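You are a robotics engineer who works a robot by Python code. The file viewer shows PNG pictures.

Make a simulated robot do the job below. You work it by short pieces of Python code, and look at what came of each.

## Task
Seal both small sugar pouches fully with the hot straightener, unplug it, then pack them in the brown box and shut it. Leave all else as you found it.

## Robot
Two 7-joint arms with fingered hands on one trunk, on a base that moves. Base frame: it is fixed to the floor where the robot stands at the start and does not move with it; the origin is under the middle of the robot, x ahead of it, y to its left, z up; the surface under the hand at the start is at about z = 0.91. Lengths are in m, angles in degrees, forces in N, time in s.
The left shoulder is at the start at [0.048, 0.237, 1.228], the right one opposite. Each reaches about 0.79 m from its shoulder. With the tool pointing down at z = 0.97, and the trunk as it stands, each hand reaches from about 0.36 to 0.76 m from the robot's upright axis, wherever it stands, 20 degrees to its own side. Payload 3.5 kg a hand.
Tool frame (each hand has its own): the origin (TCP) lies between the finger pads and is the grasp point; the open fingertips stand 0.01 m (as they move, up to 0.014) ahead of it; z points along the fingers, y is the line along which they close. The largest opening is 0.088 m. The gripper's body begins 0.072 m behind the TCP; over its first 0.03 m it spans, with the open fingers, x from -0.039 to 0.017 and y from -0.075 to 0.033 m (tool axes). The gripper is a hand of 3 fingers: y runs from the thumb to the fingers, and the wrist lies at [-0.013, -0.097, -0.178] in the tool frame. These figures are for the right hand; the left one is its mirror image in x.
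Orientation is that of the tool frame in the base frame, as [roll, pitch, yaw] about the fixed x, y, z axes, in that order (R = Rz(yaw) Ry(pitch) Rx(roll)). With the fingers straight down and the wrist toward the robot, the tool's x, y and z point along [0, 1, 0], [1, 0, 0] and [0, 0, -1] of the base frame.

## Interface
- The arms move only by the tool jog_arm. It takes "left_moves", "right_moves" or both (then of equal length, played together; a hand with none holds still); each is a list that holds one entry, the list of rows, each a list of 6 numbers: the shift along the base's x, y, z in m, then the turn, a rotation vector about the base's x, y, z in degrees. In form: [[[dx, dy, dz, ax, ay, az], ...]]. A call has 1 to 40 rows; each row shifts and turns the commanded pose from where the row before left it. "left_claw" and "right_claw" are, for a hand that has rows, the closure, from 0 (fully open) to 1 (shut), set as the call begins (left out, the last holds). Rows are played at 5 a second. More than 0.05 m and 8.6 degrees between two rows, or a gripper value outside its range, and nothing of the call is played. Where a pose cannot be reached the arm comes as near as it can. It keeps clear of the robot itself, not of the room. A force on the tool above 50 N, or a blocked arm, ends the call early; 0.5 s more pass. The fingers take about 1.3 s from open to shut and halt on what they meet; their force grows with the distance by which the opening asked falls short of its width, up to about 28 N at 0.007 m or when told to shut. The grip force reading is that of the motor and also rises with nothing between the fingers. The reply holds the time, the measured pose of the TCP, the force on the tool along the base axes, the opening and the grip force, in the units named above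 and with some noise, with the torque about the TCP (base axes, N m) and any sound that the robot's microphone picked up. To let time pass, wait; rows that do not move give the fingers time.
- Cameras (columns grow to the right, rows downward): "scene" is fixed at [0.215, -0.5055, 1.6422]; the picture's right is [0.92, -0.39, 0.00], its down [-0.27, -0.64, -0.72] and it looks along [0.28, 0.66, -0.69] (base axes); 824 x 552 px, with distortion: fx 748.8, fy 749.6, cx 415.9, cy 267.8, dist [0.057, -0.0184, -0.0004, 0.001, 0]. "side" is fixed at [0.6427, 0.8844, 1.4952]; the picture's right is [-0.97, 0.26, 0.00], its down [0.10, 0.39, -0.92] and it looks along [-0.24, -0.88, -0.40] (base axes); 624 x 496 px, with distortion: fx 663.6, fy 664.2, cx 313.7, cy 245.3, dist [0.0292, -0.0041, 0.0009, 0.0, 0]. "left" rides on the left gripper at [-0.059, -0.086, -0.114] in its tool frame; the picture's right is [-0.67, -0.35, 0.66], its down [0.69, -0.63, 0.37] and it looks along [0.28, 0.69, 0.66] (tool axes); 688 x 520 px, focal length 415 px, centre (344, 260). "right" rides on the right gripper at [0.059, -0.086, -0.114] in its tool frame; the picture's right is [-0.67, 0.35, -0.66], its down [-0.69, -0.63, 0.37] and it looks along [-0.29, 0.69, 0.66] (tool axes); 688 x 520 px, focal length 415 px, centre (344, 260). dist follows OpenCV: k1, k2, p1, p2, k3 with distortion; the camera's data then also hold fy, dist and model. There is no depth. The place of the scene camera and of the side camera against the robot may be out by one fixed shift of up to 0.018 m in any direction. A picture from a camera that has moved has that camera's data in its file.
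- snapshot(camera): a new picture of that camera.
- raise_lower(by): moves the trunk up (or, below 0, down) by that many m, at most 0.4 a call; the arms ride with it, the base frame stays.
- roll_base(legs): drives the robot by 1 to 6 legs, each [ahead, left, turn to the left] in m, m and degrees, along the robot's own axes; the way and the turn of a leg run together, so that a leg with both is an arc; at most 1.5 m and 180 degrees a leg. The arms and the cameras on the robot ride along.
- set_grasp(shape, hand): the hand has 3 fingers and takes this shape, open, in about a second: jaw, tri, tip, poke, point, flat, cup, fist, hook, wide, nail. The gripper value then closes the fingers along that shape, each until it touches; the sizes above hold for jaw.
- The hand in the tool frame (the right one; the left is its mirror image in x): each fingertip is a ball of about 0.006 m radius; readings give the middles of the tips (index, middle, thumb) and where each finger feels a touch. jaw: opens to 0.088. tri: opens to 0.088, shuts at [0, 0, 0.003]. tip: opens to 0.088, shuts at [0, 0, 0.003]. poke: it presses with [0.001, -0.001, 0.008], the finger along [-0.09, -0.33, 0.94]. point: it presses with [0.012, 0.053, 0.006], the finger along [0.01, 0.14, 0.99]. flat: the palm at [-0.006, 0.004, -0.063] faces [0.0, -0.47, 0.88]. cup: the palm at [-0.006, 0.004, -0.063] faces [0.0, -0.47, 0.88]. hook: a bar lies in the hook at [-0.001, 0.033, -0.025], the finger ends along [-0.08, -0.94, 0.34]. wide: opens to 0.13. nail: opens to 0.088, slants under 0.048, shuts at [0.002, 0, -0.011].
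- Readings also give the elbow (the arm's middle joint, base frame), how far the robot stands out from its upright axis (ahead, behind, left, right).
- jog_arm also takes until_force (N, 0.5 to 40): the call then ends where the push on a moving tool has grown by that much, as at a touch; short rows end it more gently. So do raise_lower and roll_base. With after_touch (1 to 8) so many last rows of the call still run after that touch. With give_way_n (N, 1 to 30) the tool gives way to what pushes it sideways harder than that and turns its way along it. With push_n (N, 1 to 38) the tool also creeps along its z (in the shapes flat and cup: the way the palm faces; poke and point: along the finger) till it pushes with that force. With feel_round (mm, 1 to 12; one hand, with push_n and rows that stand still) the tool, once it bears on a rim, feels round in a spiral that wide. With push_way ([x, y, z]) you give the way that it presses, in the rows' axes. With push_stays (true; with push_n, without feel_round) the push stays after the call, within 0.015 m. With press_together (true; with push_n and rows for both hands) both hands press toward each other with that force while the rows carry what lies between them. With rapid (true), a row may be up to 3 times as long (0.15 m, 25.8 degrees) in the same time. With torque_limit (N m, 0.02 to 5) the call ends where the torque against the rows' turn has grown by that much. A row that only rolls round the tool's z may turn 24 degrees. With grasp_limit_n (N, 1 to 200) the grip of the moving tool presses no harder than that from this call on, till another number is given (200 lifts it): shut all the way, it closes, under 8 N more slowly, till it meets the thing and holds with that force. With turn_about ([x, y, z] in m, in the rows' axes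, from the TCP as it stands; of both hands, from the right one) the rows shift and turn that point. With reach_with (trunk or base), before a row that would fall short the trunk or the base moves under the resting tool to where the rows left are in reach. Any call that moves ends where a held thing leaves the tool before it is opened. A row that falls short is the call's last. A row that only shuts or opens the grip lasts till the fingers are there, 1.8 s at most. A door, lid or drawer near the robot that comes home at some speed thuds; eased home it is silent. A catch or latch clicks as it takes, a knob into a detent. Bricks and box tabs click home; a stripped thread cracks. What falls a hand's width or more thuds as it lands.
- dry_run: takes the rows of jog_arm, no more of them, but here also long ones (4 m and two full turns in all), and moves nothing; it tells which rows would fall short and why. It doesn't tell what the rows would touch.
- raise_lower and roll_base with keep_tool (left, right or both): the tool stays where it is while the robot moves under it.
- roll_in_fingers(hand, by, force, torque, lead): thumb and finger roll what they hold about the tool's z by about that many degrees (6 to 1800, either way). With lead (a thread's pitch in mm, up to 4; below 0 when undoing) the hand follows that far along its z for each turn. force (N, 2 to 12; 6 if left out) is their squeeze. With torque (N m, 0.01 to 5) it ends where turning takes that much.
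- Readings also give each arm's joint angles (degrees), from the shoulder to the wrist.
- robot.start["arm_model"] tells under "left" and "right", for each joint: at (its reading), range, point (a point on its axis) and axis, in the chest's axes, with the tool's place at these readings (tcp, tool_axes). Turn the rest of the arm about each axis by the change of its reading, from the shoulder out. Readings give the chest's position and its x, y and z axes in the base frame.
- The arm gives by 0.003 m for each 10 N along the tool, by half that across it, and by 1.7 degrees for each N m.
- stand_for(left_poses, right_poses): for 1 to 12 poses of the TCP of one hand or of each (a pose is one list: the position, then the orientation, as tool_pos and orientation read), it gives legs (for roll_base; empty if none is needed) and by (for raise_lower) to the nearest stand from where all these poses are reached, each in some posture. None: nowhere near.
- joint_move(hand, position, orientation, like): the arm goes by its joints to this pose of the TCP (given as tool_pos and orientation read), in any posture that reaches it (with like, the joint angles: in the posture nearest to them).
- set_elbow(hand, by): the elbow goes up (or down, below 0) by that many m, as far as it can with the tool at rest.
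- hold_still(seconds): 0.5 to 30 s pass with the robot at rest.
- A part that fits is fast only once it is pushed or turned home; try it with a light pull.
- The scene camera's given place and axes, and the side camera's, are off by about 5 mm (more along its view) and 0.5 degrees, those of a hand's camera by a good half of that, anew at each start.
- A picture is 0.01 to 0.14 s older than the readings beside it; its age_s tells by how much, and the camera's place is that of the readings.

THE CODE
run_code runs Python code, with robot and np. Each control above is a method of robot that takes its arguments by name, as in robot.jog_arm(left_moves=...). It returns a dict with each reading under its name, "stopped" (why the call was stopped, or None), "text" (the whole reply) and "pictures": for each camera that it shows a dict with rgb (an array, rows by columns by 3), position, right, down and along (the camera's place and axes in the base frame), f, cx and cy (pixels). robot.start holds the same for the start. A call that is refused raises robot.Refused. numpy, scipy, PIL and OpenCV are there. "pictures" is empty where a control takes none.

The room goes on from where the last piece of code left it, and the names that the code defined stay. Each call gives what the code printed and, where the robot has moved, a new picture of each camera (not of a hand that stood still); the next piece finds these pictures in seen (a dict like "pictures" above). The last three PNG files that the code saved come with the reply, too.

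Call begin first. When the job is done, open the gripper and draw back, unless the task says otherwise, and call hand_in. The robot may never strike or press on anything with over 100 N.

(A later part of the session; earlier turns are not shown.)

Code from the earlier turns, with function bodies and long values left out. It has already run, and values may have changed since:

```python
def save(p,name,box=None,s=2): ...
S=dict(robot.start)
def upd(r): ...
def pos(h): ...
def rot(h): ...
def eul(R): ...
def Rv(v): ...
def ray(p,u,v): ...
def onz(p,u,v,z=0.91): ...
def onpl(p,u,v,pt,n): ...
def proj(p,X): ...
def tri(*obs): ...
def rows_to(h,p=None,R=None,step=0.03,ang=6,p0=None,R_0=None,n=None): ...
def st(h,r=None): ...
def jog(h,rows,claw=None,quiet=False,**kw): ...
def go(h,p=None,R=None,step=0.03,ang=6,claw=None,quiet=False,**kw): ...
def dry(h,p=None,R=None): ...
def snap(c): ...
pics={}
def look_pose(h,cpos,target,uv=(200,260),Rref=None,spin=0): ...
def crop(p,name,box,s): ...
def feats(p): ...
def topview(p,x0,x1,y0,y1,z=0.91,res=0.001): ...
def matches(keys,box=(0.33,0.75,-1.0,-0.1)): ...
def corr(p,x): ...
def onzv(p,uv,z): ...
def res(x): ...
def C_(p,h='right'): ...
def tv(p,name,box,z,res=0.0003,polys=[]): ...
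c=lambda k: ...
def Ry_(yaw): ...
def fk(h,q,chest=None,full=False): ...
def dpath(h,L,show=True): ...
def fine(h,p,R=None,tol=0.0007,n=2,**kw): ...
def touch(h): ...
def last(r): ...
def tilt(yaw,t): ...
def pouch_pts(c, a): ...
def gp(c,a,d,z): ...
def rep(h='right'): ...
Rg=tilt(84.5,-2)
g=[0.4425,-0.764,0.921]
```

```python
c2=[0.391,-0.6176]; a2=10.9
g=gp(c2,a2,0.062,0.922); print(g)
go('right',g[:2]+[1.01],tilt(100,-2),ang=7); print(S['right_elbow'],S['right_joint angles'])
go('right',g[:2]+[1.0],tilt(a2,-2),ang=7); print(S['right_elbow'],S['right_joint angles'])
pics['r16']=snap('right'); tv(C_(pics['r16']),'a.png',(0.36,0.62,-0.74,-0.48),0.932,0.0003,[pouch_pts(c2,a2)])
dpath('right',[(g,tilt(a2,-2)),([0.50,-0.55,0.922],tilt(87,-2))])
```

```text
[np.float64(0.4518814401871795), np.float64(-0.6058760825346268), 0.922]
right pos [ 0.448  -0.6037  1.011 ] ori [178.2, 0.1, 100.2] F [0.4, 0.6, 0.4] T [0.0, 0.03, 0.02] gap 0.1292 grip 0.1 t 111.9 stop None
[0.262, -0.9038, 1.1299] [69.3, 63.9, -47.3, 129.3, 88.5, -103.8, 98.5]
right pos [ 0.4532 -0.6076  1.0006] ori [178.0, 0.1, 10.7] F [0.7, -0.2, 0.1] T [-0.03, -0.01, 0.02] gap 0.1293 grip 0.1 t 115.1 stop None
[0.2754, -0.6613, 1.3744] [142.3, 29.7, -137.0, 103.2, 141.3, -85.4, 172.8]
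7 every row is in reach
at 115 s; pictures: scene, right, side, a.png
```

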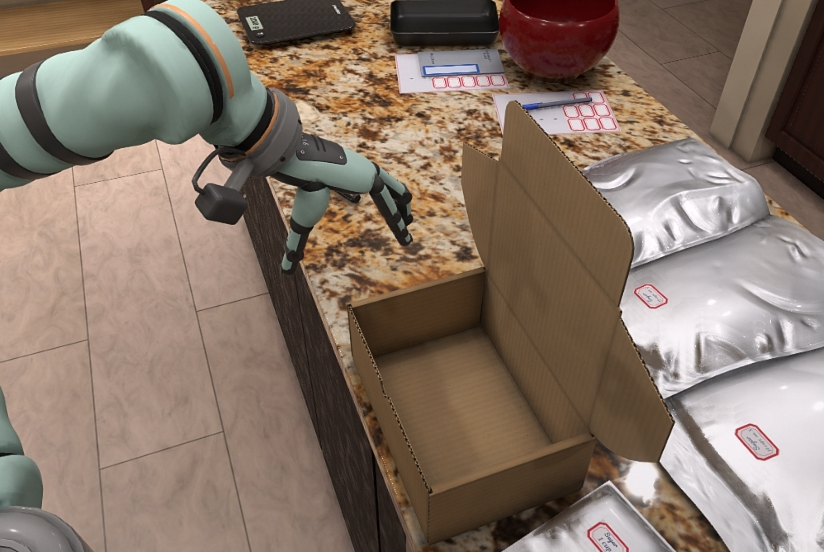

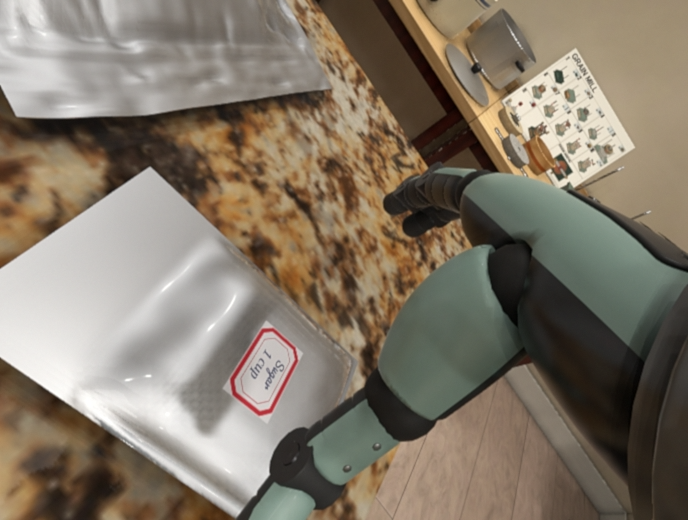

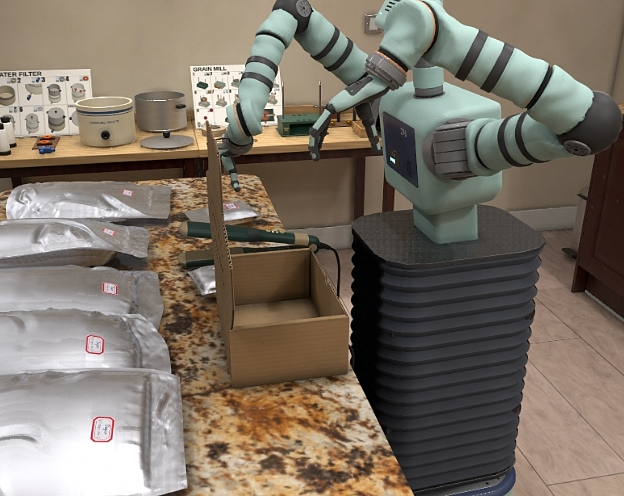

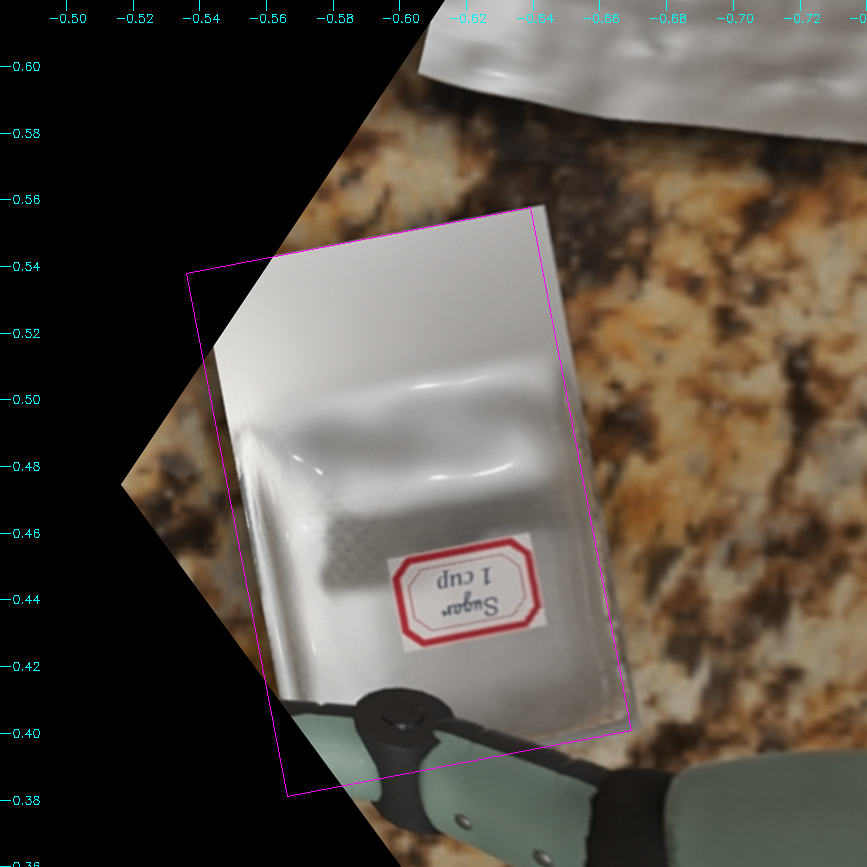

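```python
def slide_grip(g,R):
    go('right',[g[0],g[1],0.945],R,step=0.015,quiet=True); fine('right',[g[0],g[1],0.945],R,n=1)
    go('right',g,R,step=0.006,until_force=4)
    jog('right',[[0]*6]*3,claw=0.13,grasp_limit_n=8,quiet=True)
    jog('right',[[0]*6]*12,claw=0.6,grasp_limit_n=8); rep()
g=[0.452,-0.6075,0.922]
slide_grip(g,tilt(a2,-2))
go('right',[0.475,-0.575,0.9225],tilt(50,-2),step=0.008,ang=3); rep()
go('right',[0.510,-0.540,0.9225],tilt(88,-2),step=0.008,ang=3); rep(); print(S['right_elbow'],S['right_joint angles'])
pics['r17']=snap('right'); save(pics['r17'],'b.png'); tv(C_(pics['r17']),'a.png',(0.42,0.62,-0.62,-0.34),0.931,0.0003)
```

```text
right pos [ 0.452  -0.6071  0.945 ] ori [177.9, 0.1, 10.8] F [-1.3, 0.6, -0.4] T [0.0, 0.05, -0.01] gap 0.1293 grip 0.2 t 117.0 stop None
right pos [ 0.452  -0.6083  0.9219] ori [178.1, -0.2, 11.1] F [0.0, -0.8, 0.0] T [0.02, 0.0, 0.01] gap 0.1293 grip 0.1 t 118.6 stop None
right pos [ 0.452  -0.6083  0.9219] ori [177.9, -0.3, 11.1] F [-0.8, 0.5, 1.8] T [-0.01, -0.02, 0.03] gap 0.101 grip 8.4 t 123.0 stop None
    [-0.23, 0.7, 1.8] [[0.0051, 0.057, -0.002], [-0.0087, 0.0528, 0.0012], [0.0, -0.0585, -0.0028]] [[0.0062, 0.0523, -0.0082], [-0.0089, 0.0522, -0.0066], [0.0001, -0.0531, -0.0122]]
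right pos [ 0.4759 -0.5751  0.9223] ori [177.7, -0.1, 50.0] F [-1.0, -2.6, 1.7] T [0.03, -0.01, 0.02] gap 0.1006 grip 8.0 t 126.1 stop None
    [-0.23, 0.7, 1.8] [[0.0051, 0.057, -0.002], [-0.0089, 0.0541, 0.001], [0.0, -0.0585, -0.0034]] [[0.0045, 0.0519, -0.007], [-0.009, 0.0515, -0.0062], [-0.0001, -0.0518, -0.0116]]
right pos [ 0.5099 -0.5391  0.9213] ori [178.3, 0.4, 88.1] F [-1.5, -1.8, 3.2] T [0.04, -0.07, -0.03] gap 0.1005 grip 7.8 t 129.0 stop None
    [-0.23, 0.7, 1.8] [[0.0051, 0.057, -0.002], [-0.0089, 0.0541, 0.001], [0.0, -0.0585, -0.0034]] [[0.0048, 0.0523, -0.0083], [-0.0092, 0.0511, -0.0066], [0.0003, -0.0534, -0.011]]
[0.3251, -0.7462, 1.2921] [121.1, 42.0, -123.2, 109.8, 71.8, -58.1, 128.9]
at 129 s; pictures: scene, right, side, b.png, a.png
```

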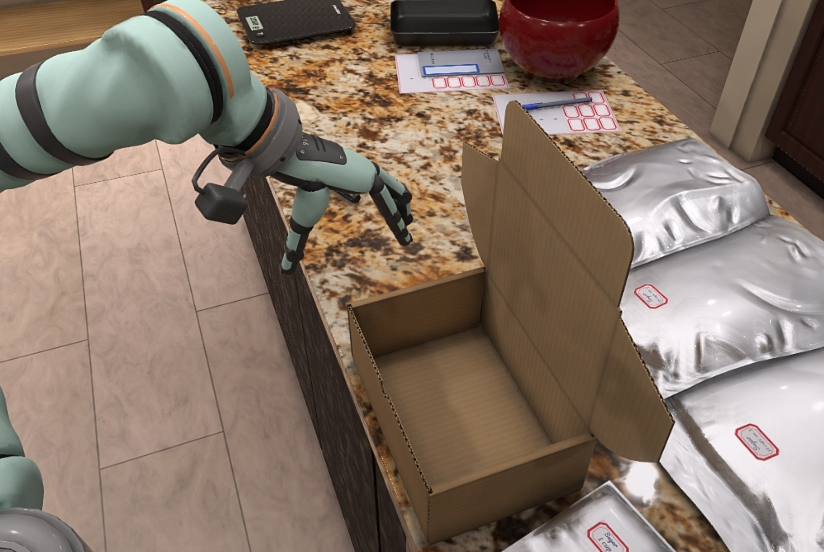

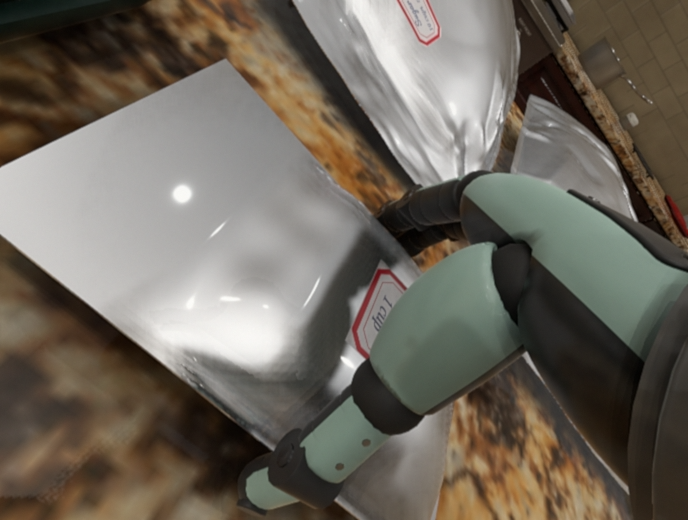

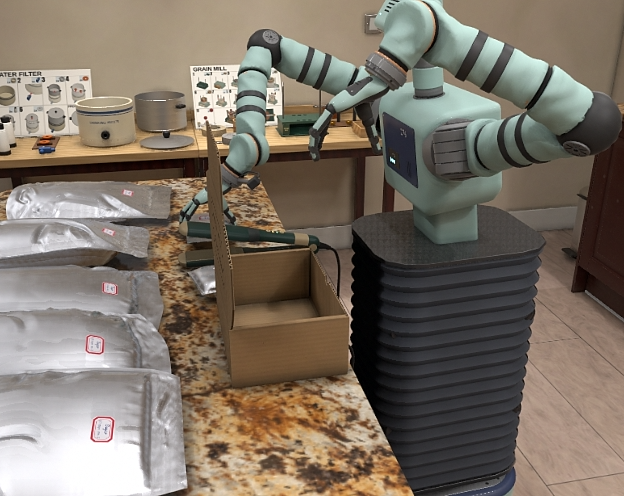

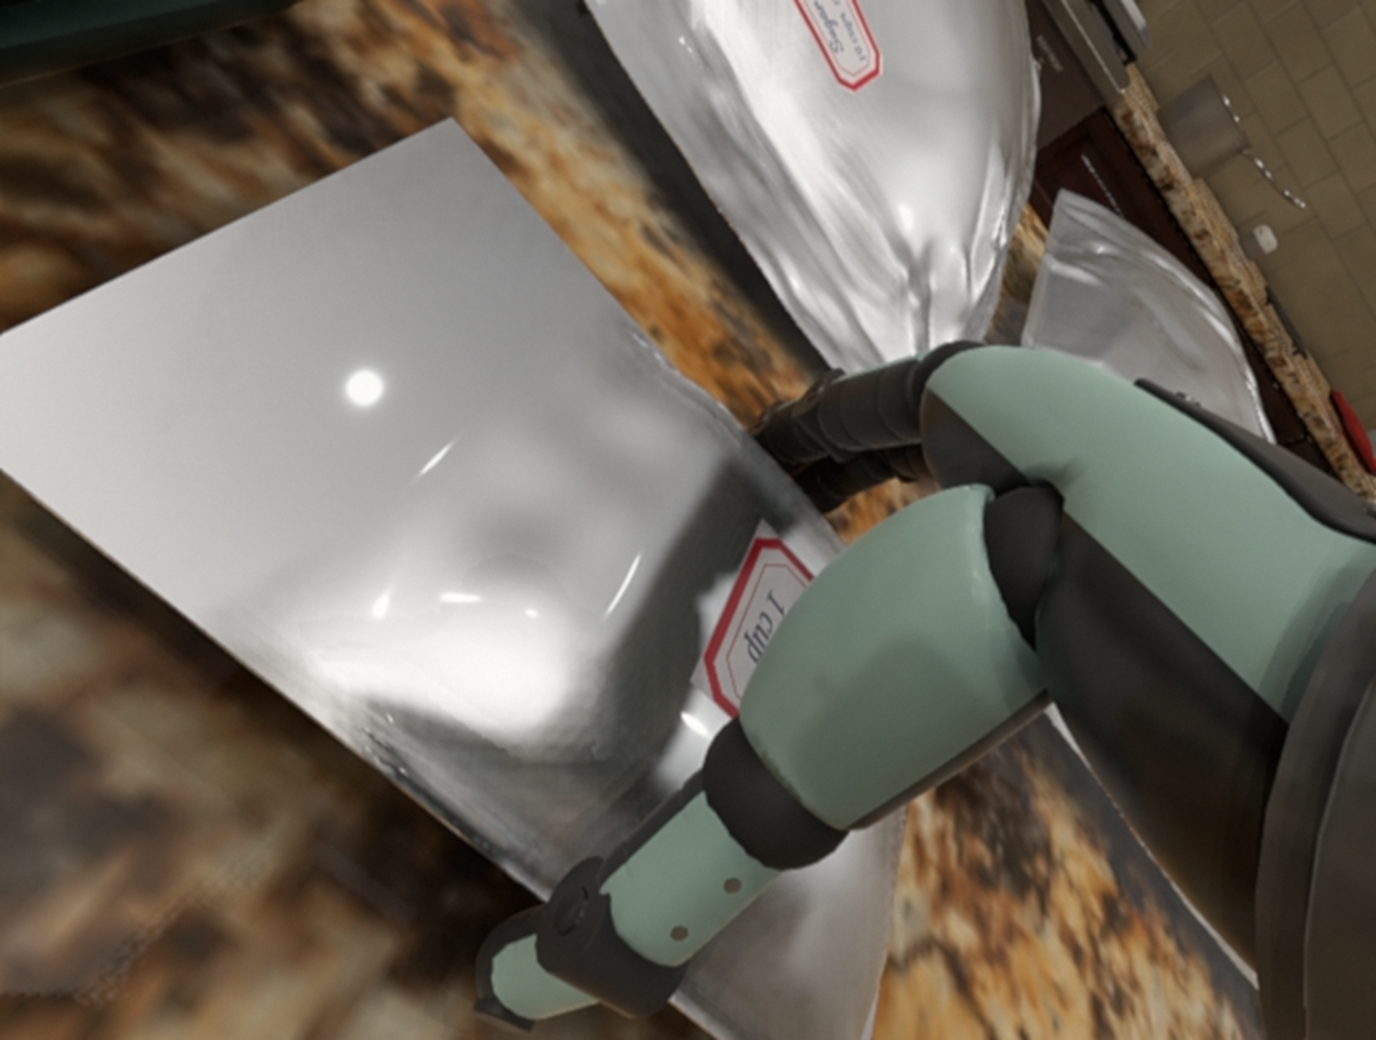

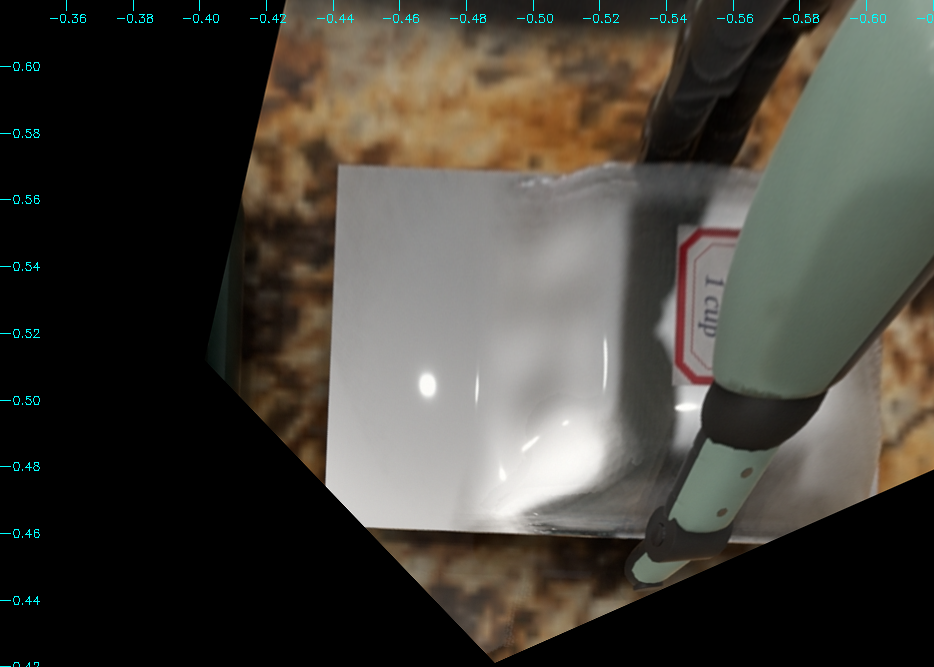

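```python
r=upd(robot.set_grasp(shape='fist',hand='left'))
for cp,uv,yaw in [([0.36,-0.19,1.19],(500,190),45),([0.38,-0.20,1.17],(540,190),50),([0.38,-0.18,1.20],(540,160),40)]:
    p,R=look_pose('left',cp,[0.515,-0.385,0.93],uv,Ry_(yaw)); print(p,eul(R),'wrist',p+R@[0.013,-0.097,-0.178]); dpath('left',[(p,R)])
```

```text
[ 0.4709 -0.2152  1.0825] [174.9616   0.3356  45.2237] wrist [ 0.401  -0.1263  1.2512]
4 every row is in reach
[ 0.4937 -0.2224  1.0648] [172.4751   2.1952  49.5153] wrist [ 0.4154 -0.1302  1.228 ]
3 every row is in reach
[ 0.4949 -0.201   1.0959] [175.6673  -3.7874  44.1453] wrist [ 0.4195 -0.1208  1.2665]
4 every row is in reach
at 131 s; pictures: scene, left, side
```

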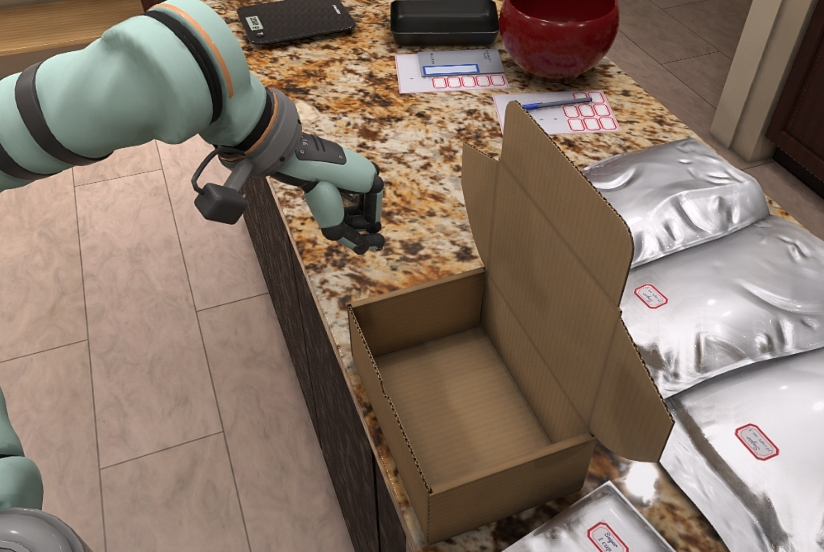

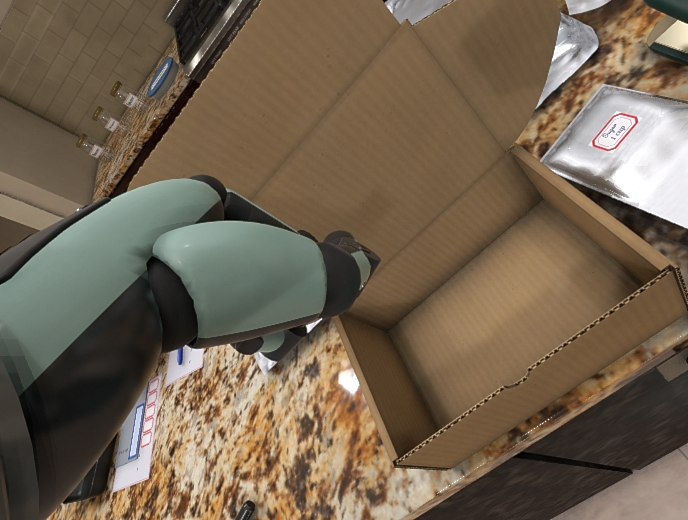

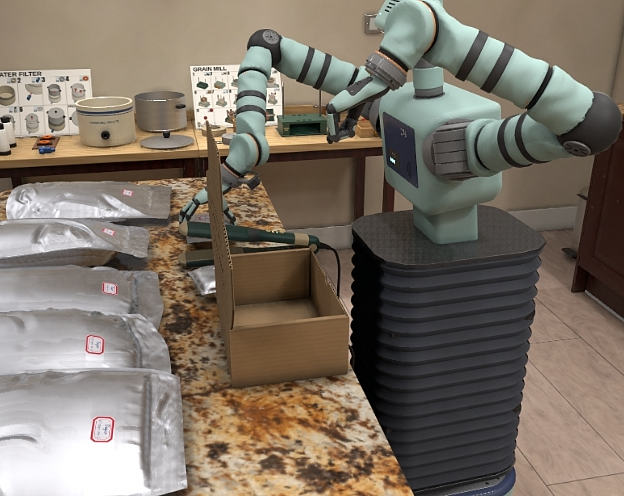

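```python
p,R=look_pose('left',[0.355,-0.20,1.15],[0.515,-0.385,0.93],(500,190),Ry_(45)); print(p,eul(R))
go('left',[0.42,-0.18,1.12],R); go('left',p,R,step=0.015,until_force=4); st('right')
pics['l4']=snap('left'); save(pics['l4'],'a.png')
```

```text
[ 0.473  -0.2274  1.0509] [170.5976  -0.437   46.4053]
left pos [ 0.4193 -0.1797  1.1193] ori [170.8, -0.6, 46.4] F [0.5, -0.2, 0.0] T [-0.01, -0.02, -0.02] gap 0.0001 grip 0.1 t 132.7 stop None
left pos [ 0.4768 -0.2297  1.0512] ori [170.6, 0.0, 46.3] F [-0.6, 0.2, -0.3] T [-0.01, -0.02, -0.04] gap 0.0001 grip 0.0 t 137.6 stop None
right pos [ 0.5101 -0.5391  0.9209] ori [178.3, 0.3, 88.1] F [-0.5, -1.0, 3.7] T [0.06, -0.05, 0.03] gap 0.1012 grip 7.7 t 137.6 stop None
at 138 s; pictures: scene, left, side, a.png
```

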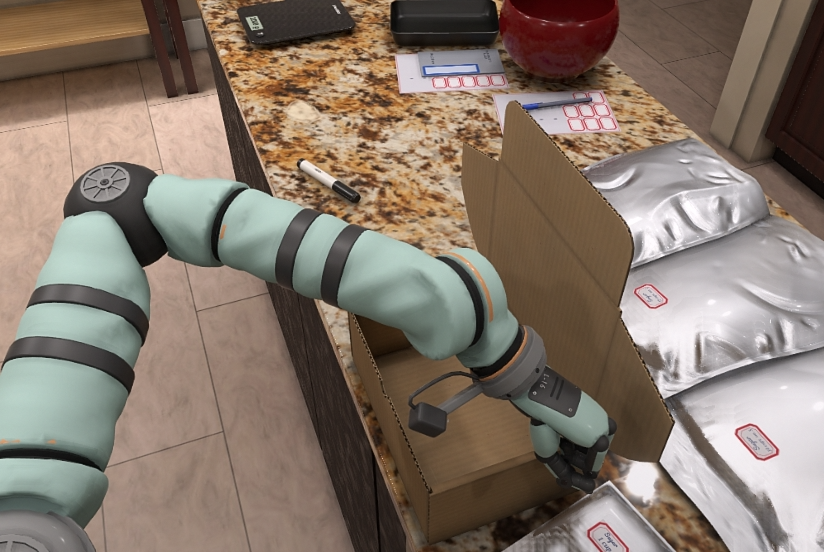

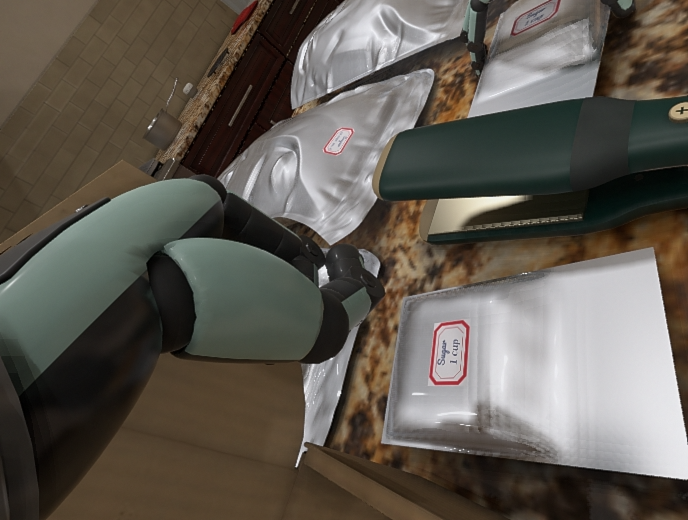

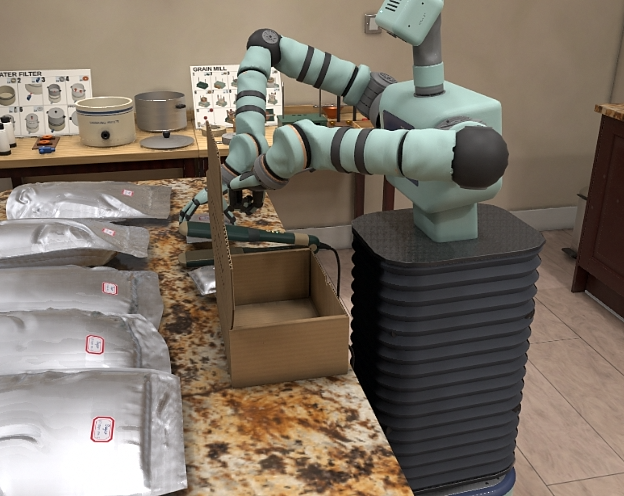

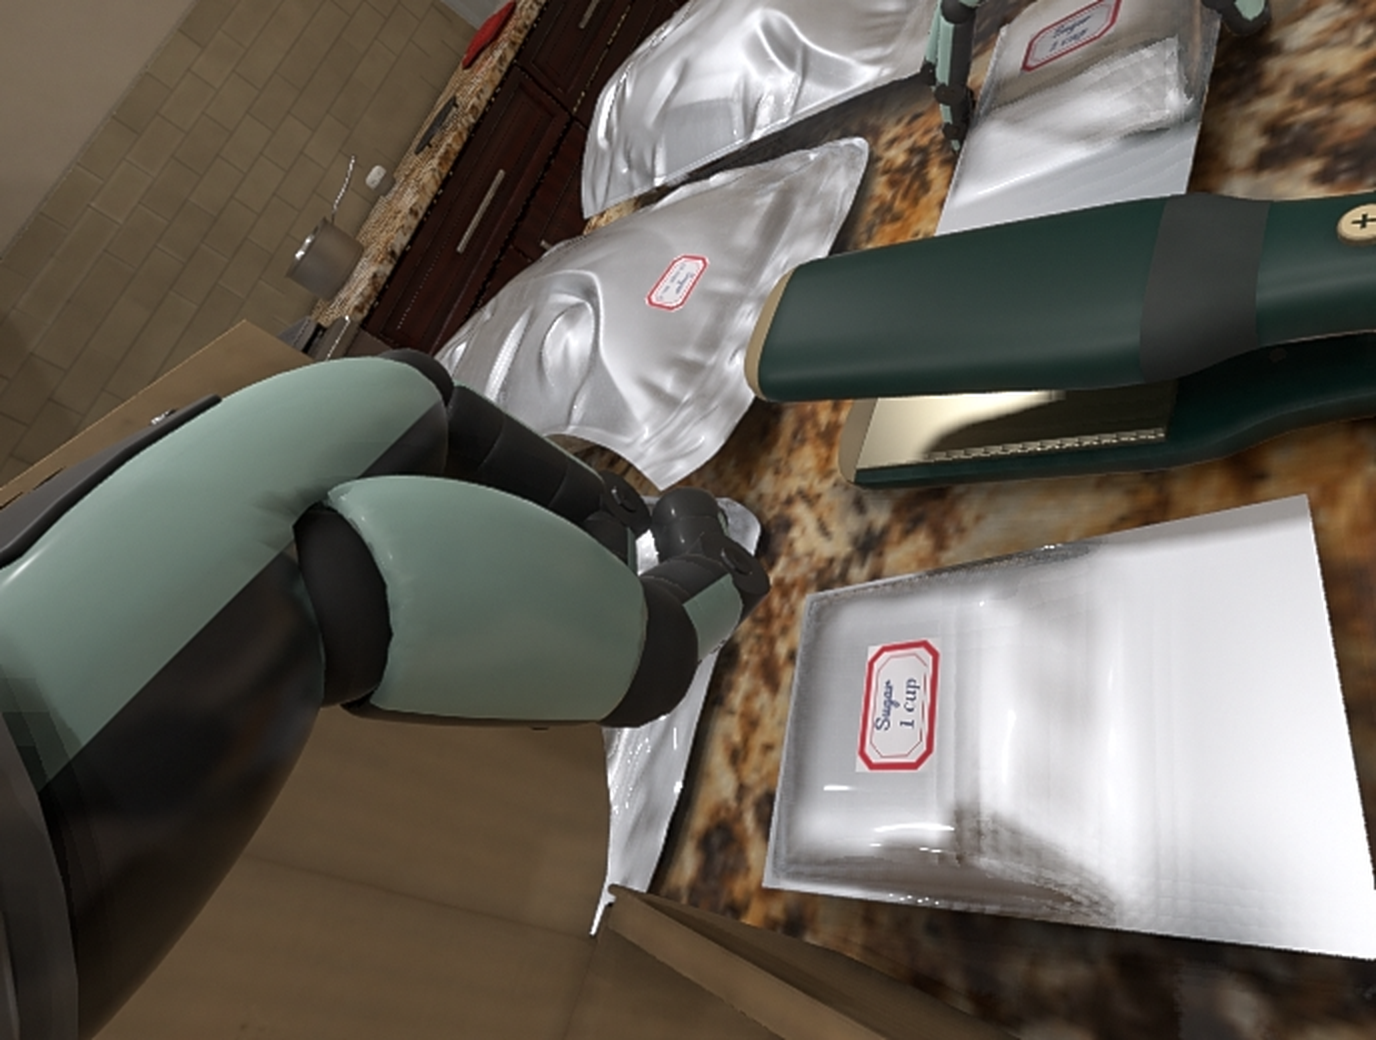

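```python
def ltv(name='a.png',box=(0.42,0.60,-0.52,-0.32),z=0.931,polys=[]):
    p=snap('left'); tv(p,name,box,z,0.0002,polys); return p
go('right',[0.5105,-0.515,0.9215],step=0.005); 
r=jog('right',[[0,0,0.002,0,0,0]]+[[0]*6]*3); rep()
pics['l5']=ltv(); pics['r18']=snap('right'); save(pics['r18'],'b.png')
```

```text
right pos [ 0.5101 -0.5155  0.9226] ori [178.6, 0.3, 88.1] F [0.5, -1.4, 2.9] T [0.02, -0.03, -0.02] gap 0.1012 grip 7.8 t 139.0 stop None
right pos [ 0.5105 -0.5144  0.9236] ori [178.6, 0.2, 88.0] F [-0.3, 0.4, -1.0] T [0.0, 0.0, -0.02] gap 0.1009 grip 8.1 t 140.0 stop None
    [0.03, -0.39, -0.81] [[0.0046, 0.0567, -0.0027], [-0.0091, 0.0539, 0.0008], [0.0004, -0.058, -0.003]] [[0.0047, 0.0521, -0.0069], [-0.0083, 0.0522, -0.0051], [-0.0002, -0.0539, -0.009]]
at 140 s; pictures: scene, right, side, a.png, b.png
```

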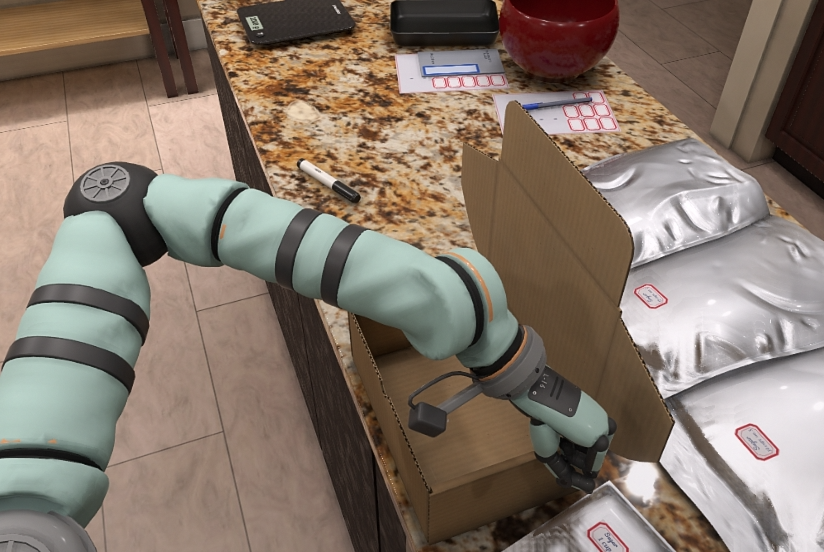

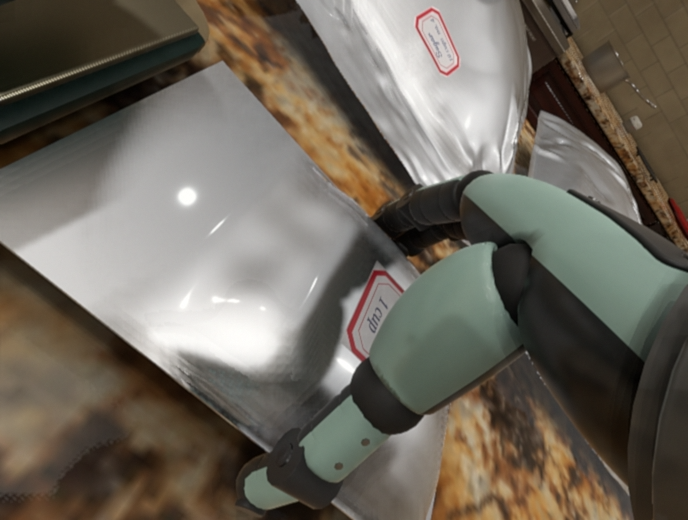

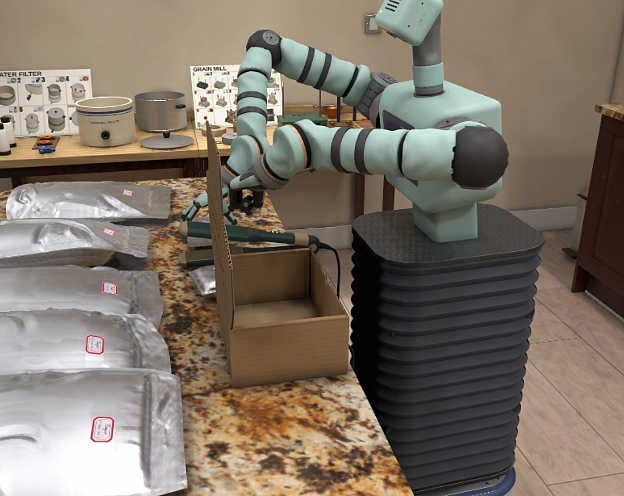

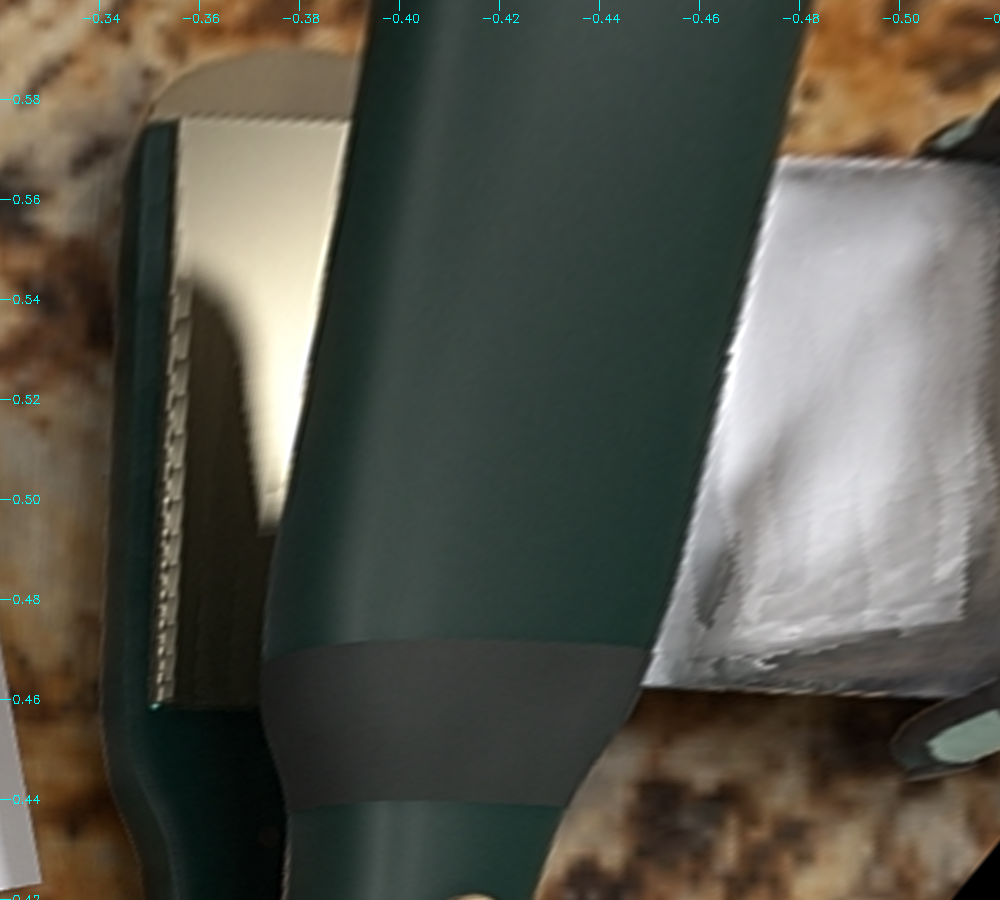

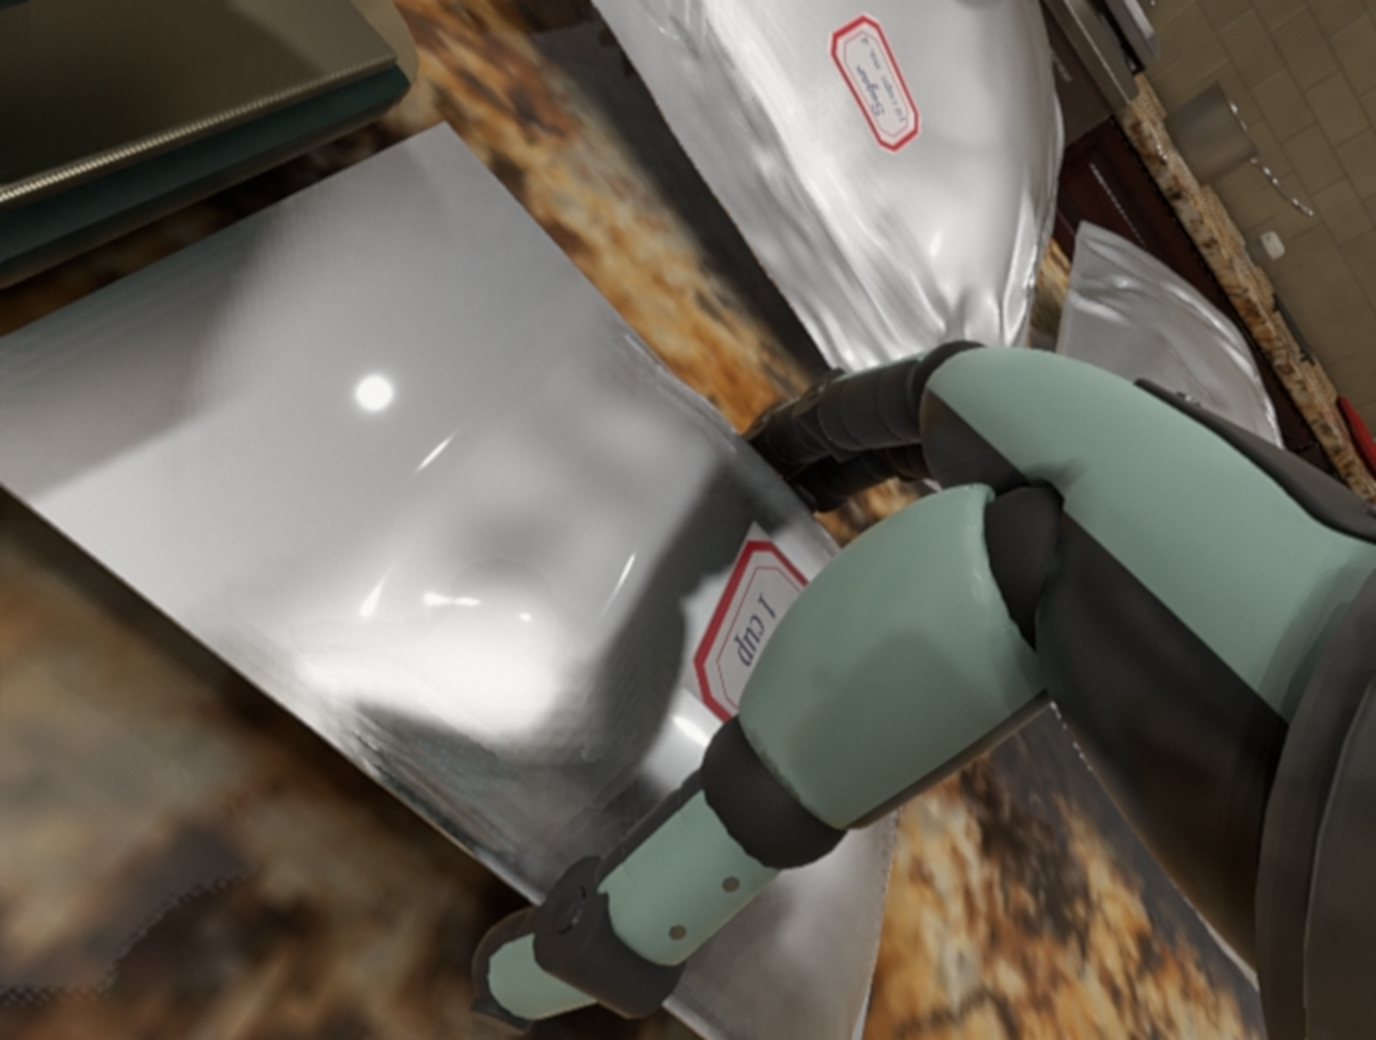

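```python
r=jog('right',[[0,0.003,0,0,0,0]]*7,until_force=2); rep()
pics['l6']=ltv(); pics['r19']=snap('right'); save(pics['r19'],'b.png')
```

```text
right pos [ 0.5097 -0.4951  0.9251] ori [178.5, 0.1, 88.2] F [0.6, -0.7, 0.2] T [0.05, -0.03, 0.01] gap 0.1003 grip 8.0 t 141.7 stop None
    [0.03, -0.39, -0.81] [[0.0064, 0.057, -0.0007], [-0.0091, 0.0539, 0.0008], [0.001, -0.0594, -0.0032]] [[0.0057, 0.0523, -0.0055], [-0.0089, 0.0517, -0.0052], [0.0006, -0.053, -0.0092]]
at 142 s; pictures: scene, right, side, a.png, b.png
```

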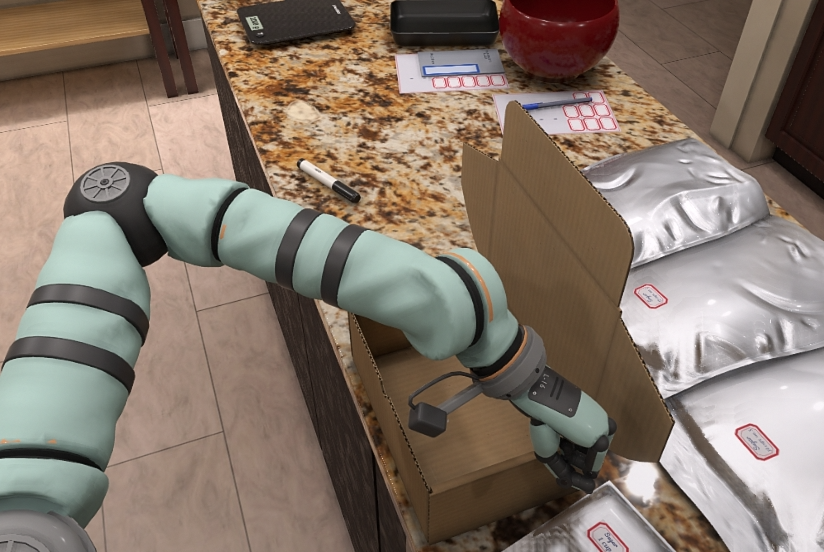

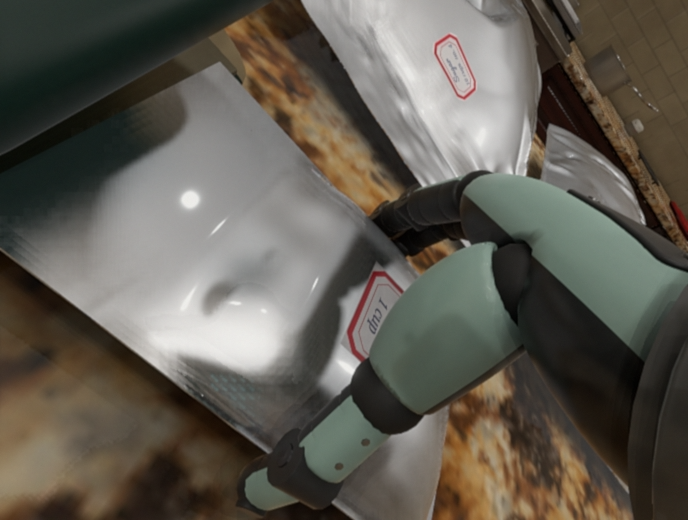

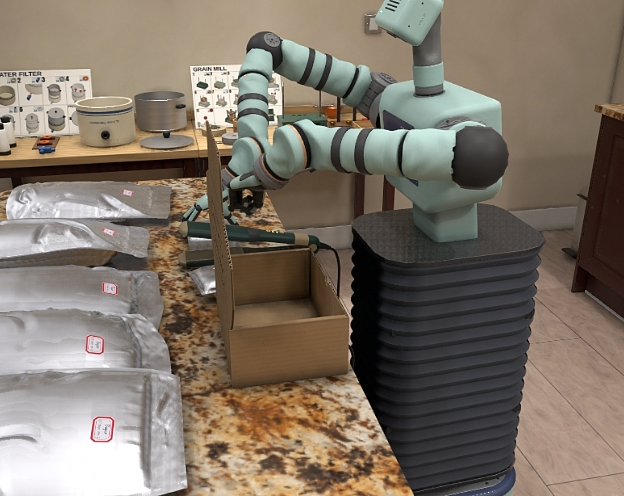

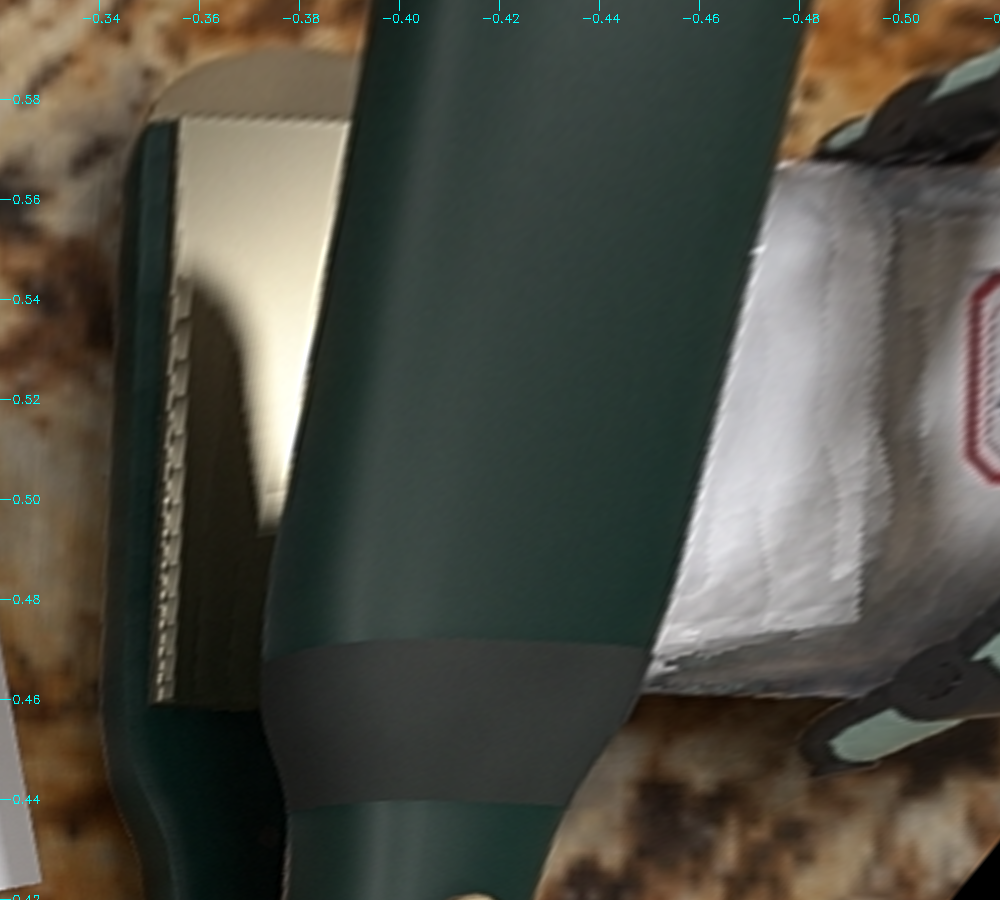

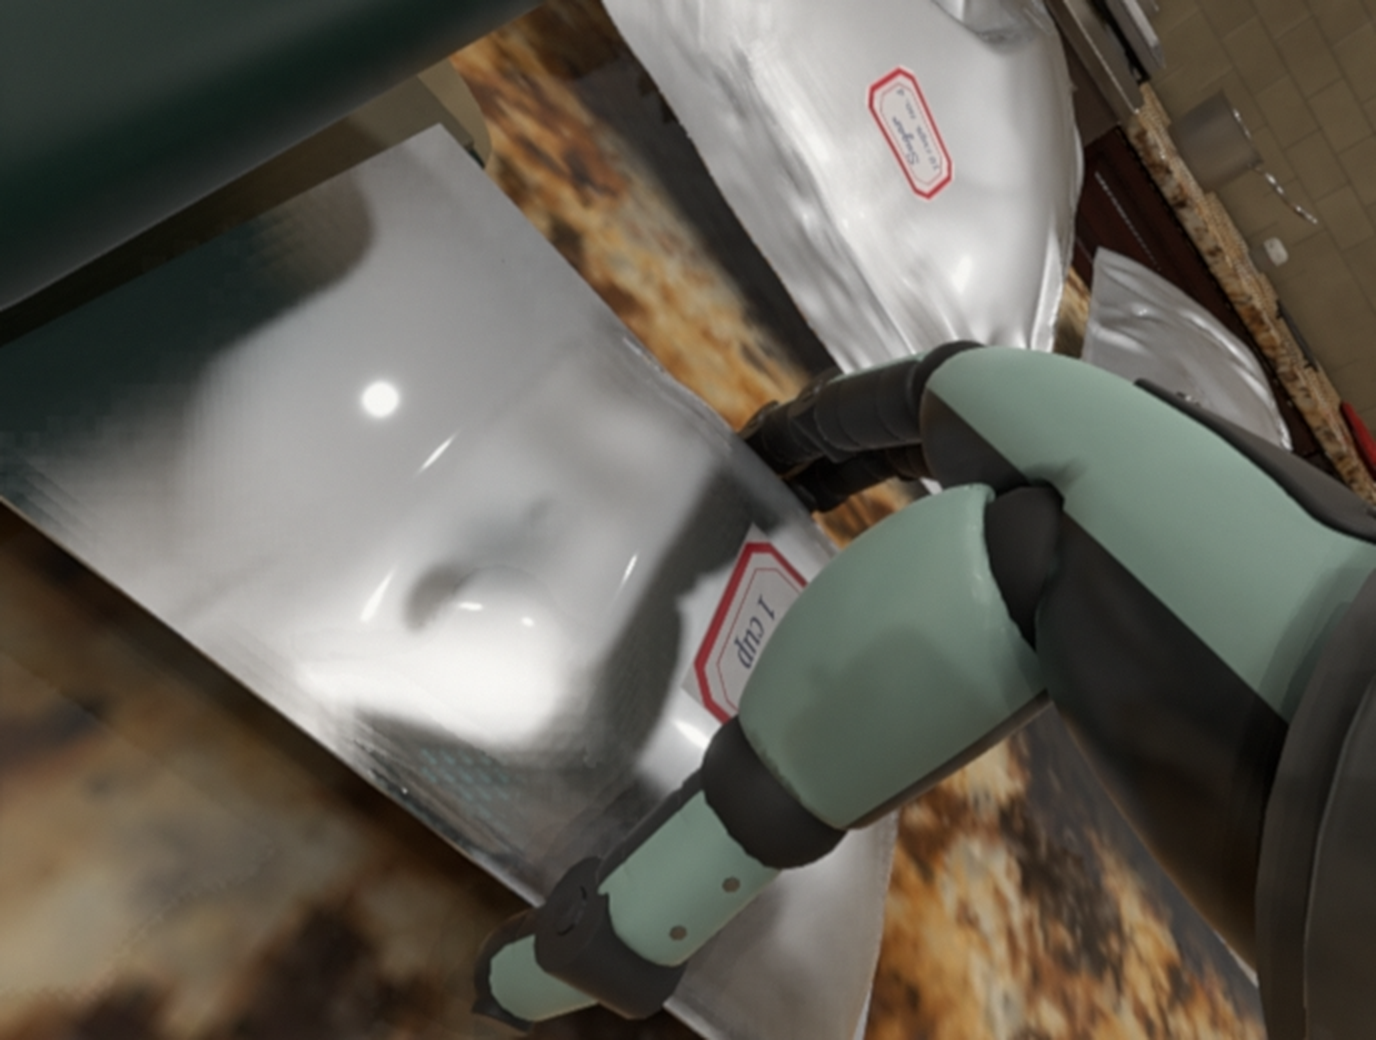

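```python
r=jog('right',[[0.0001,0.003125,-0.0001,0,0,0]]*8,until_force=2); rep()
pics['l7']=ltv(); pics['r20']=snap('right'); save(pics['l7'],'b.png',(400,130,640,280),6)
```

```text
right pos [ 0.5113 -0.469   0.9246] ori [178.6, 0.3, 88.0] F [0.0, -0.9, 0.5] T [0.04, 0.0, 0.01] gap 0.1009 grip 8.6 t 143.8 stop None
    [0.03, -0.39, -0.81] [[0.0051, 0.0565, -0.0024], [-0.0091, 0.0539, 0.0008], [0.0013, -0.0586, -0.003]] [[0.0064, 0.0516, -0.0067], [-0.0086, 0.0521, -0.0066], [0.0005, -0.0538, -0.0089]]
at 144 s; pictures: scene, right, side, a.png, b.png
```

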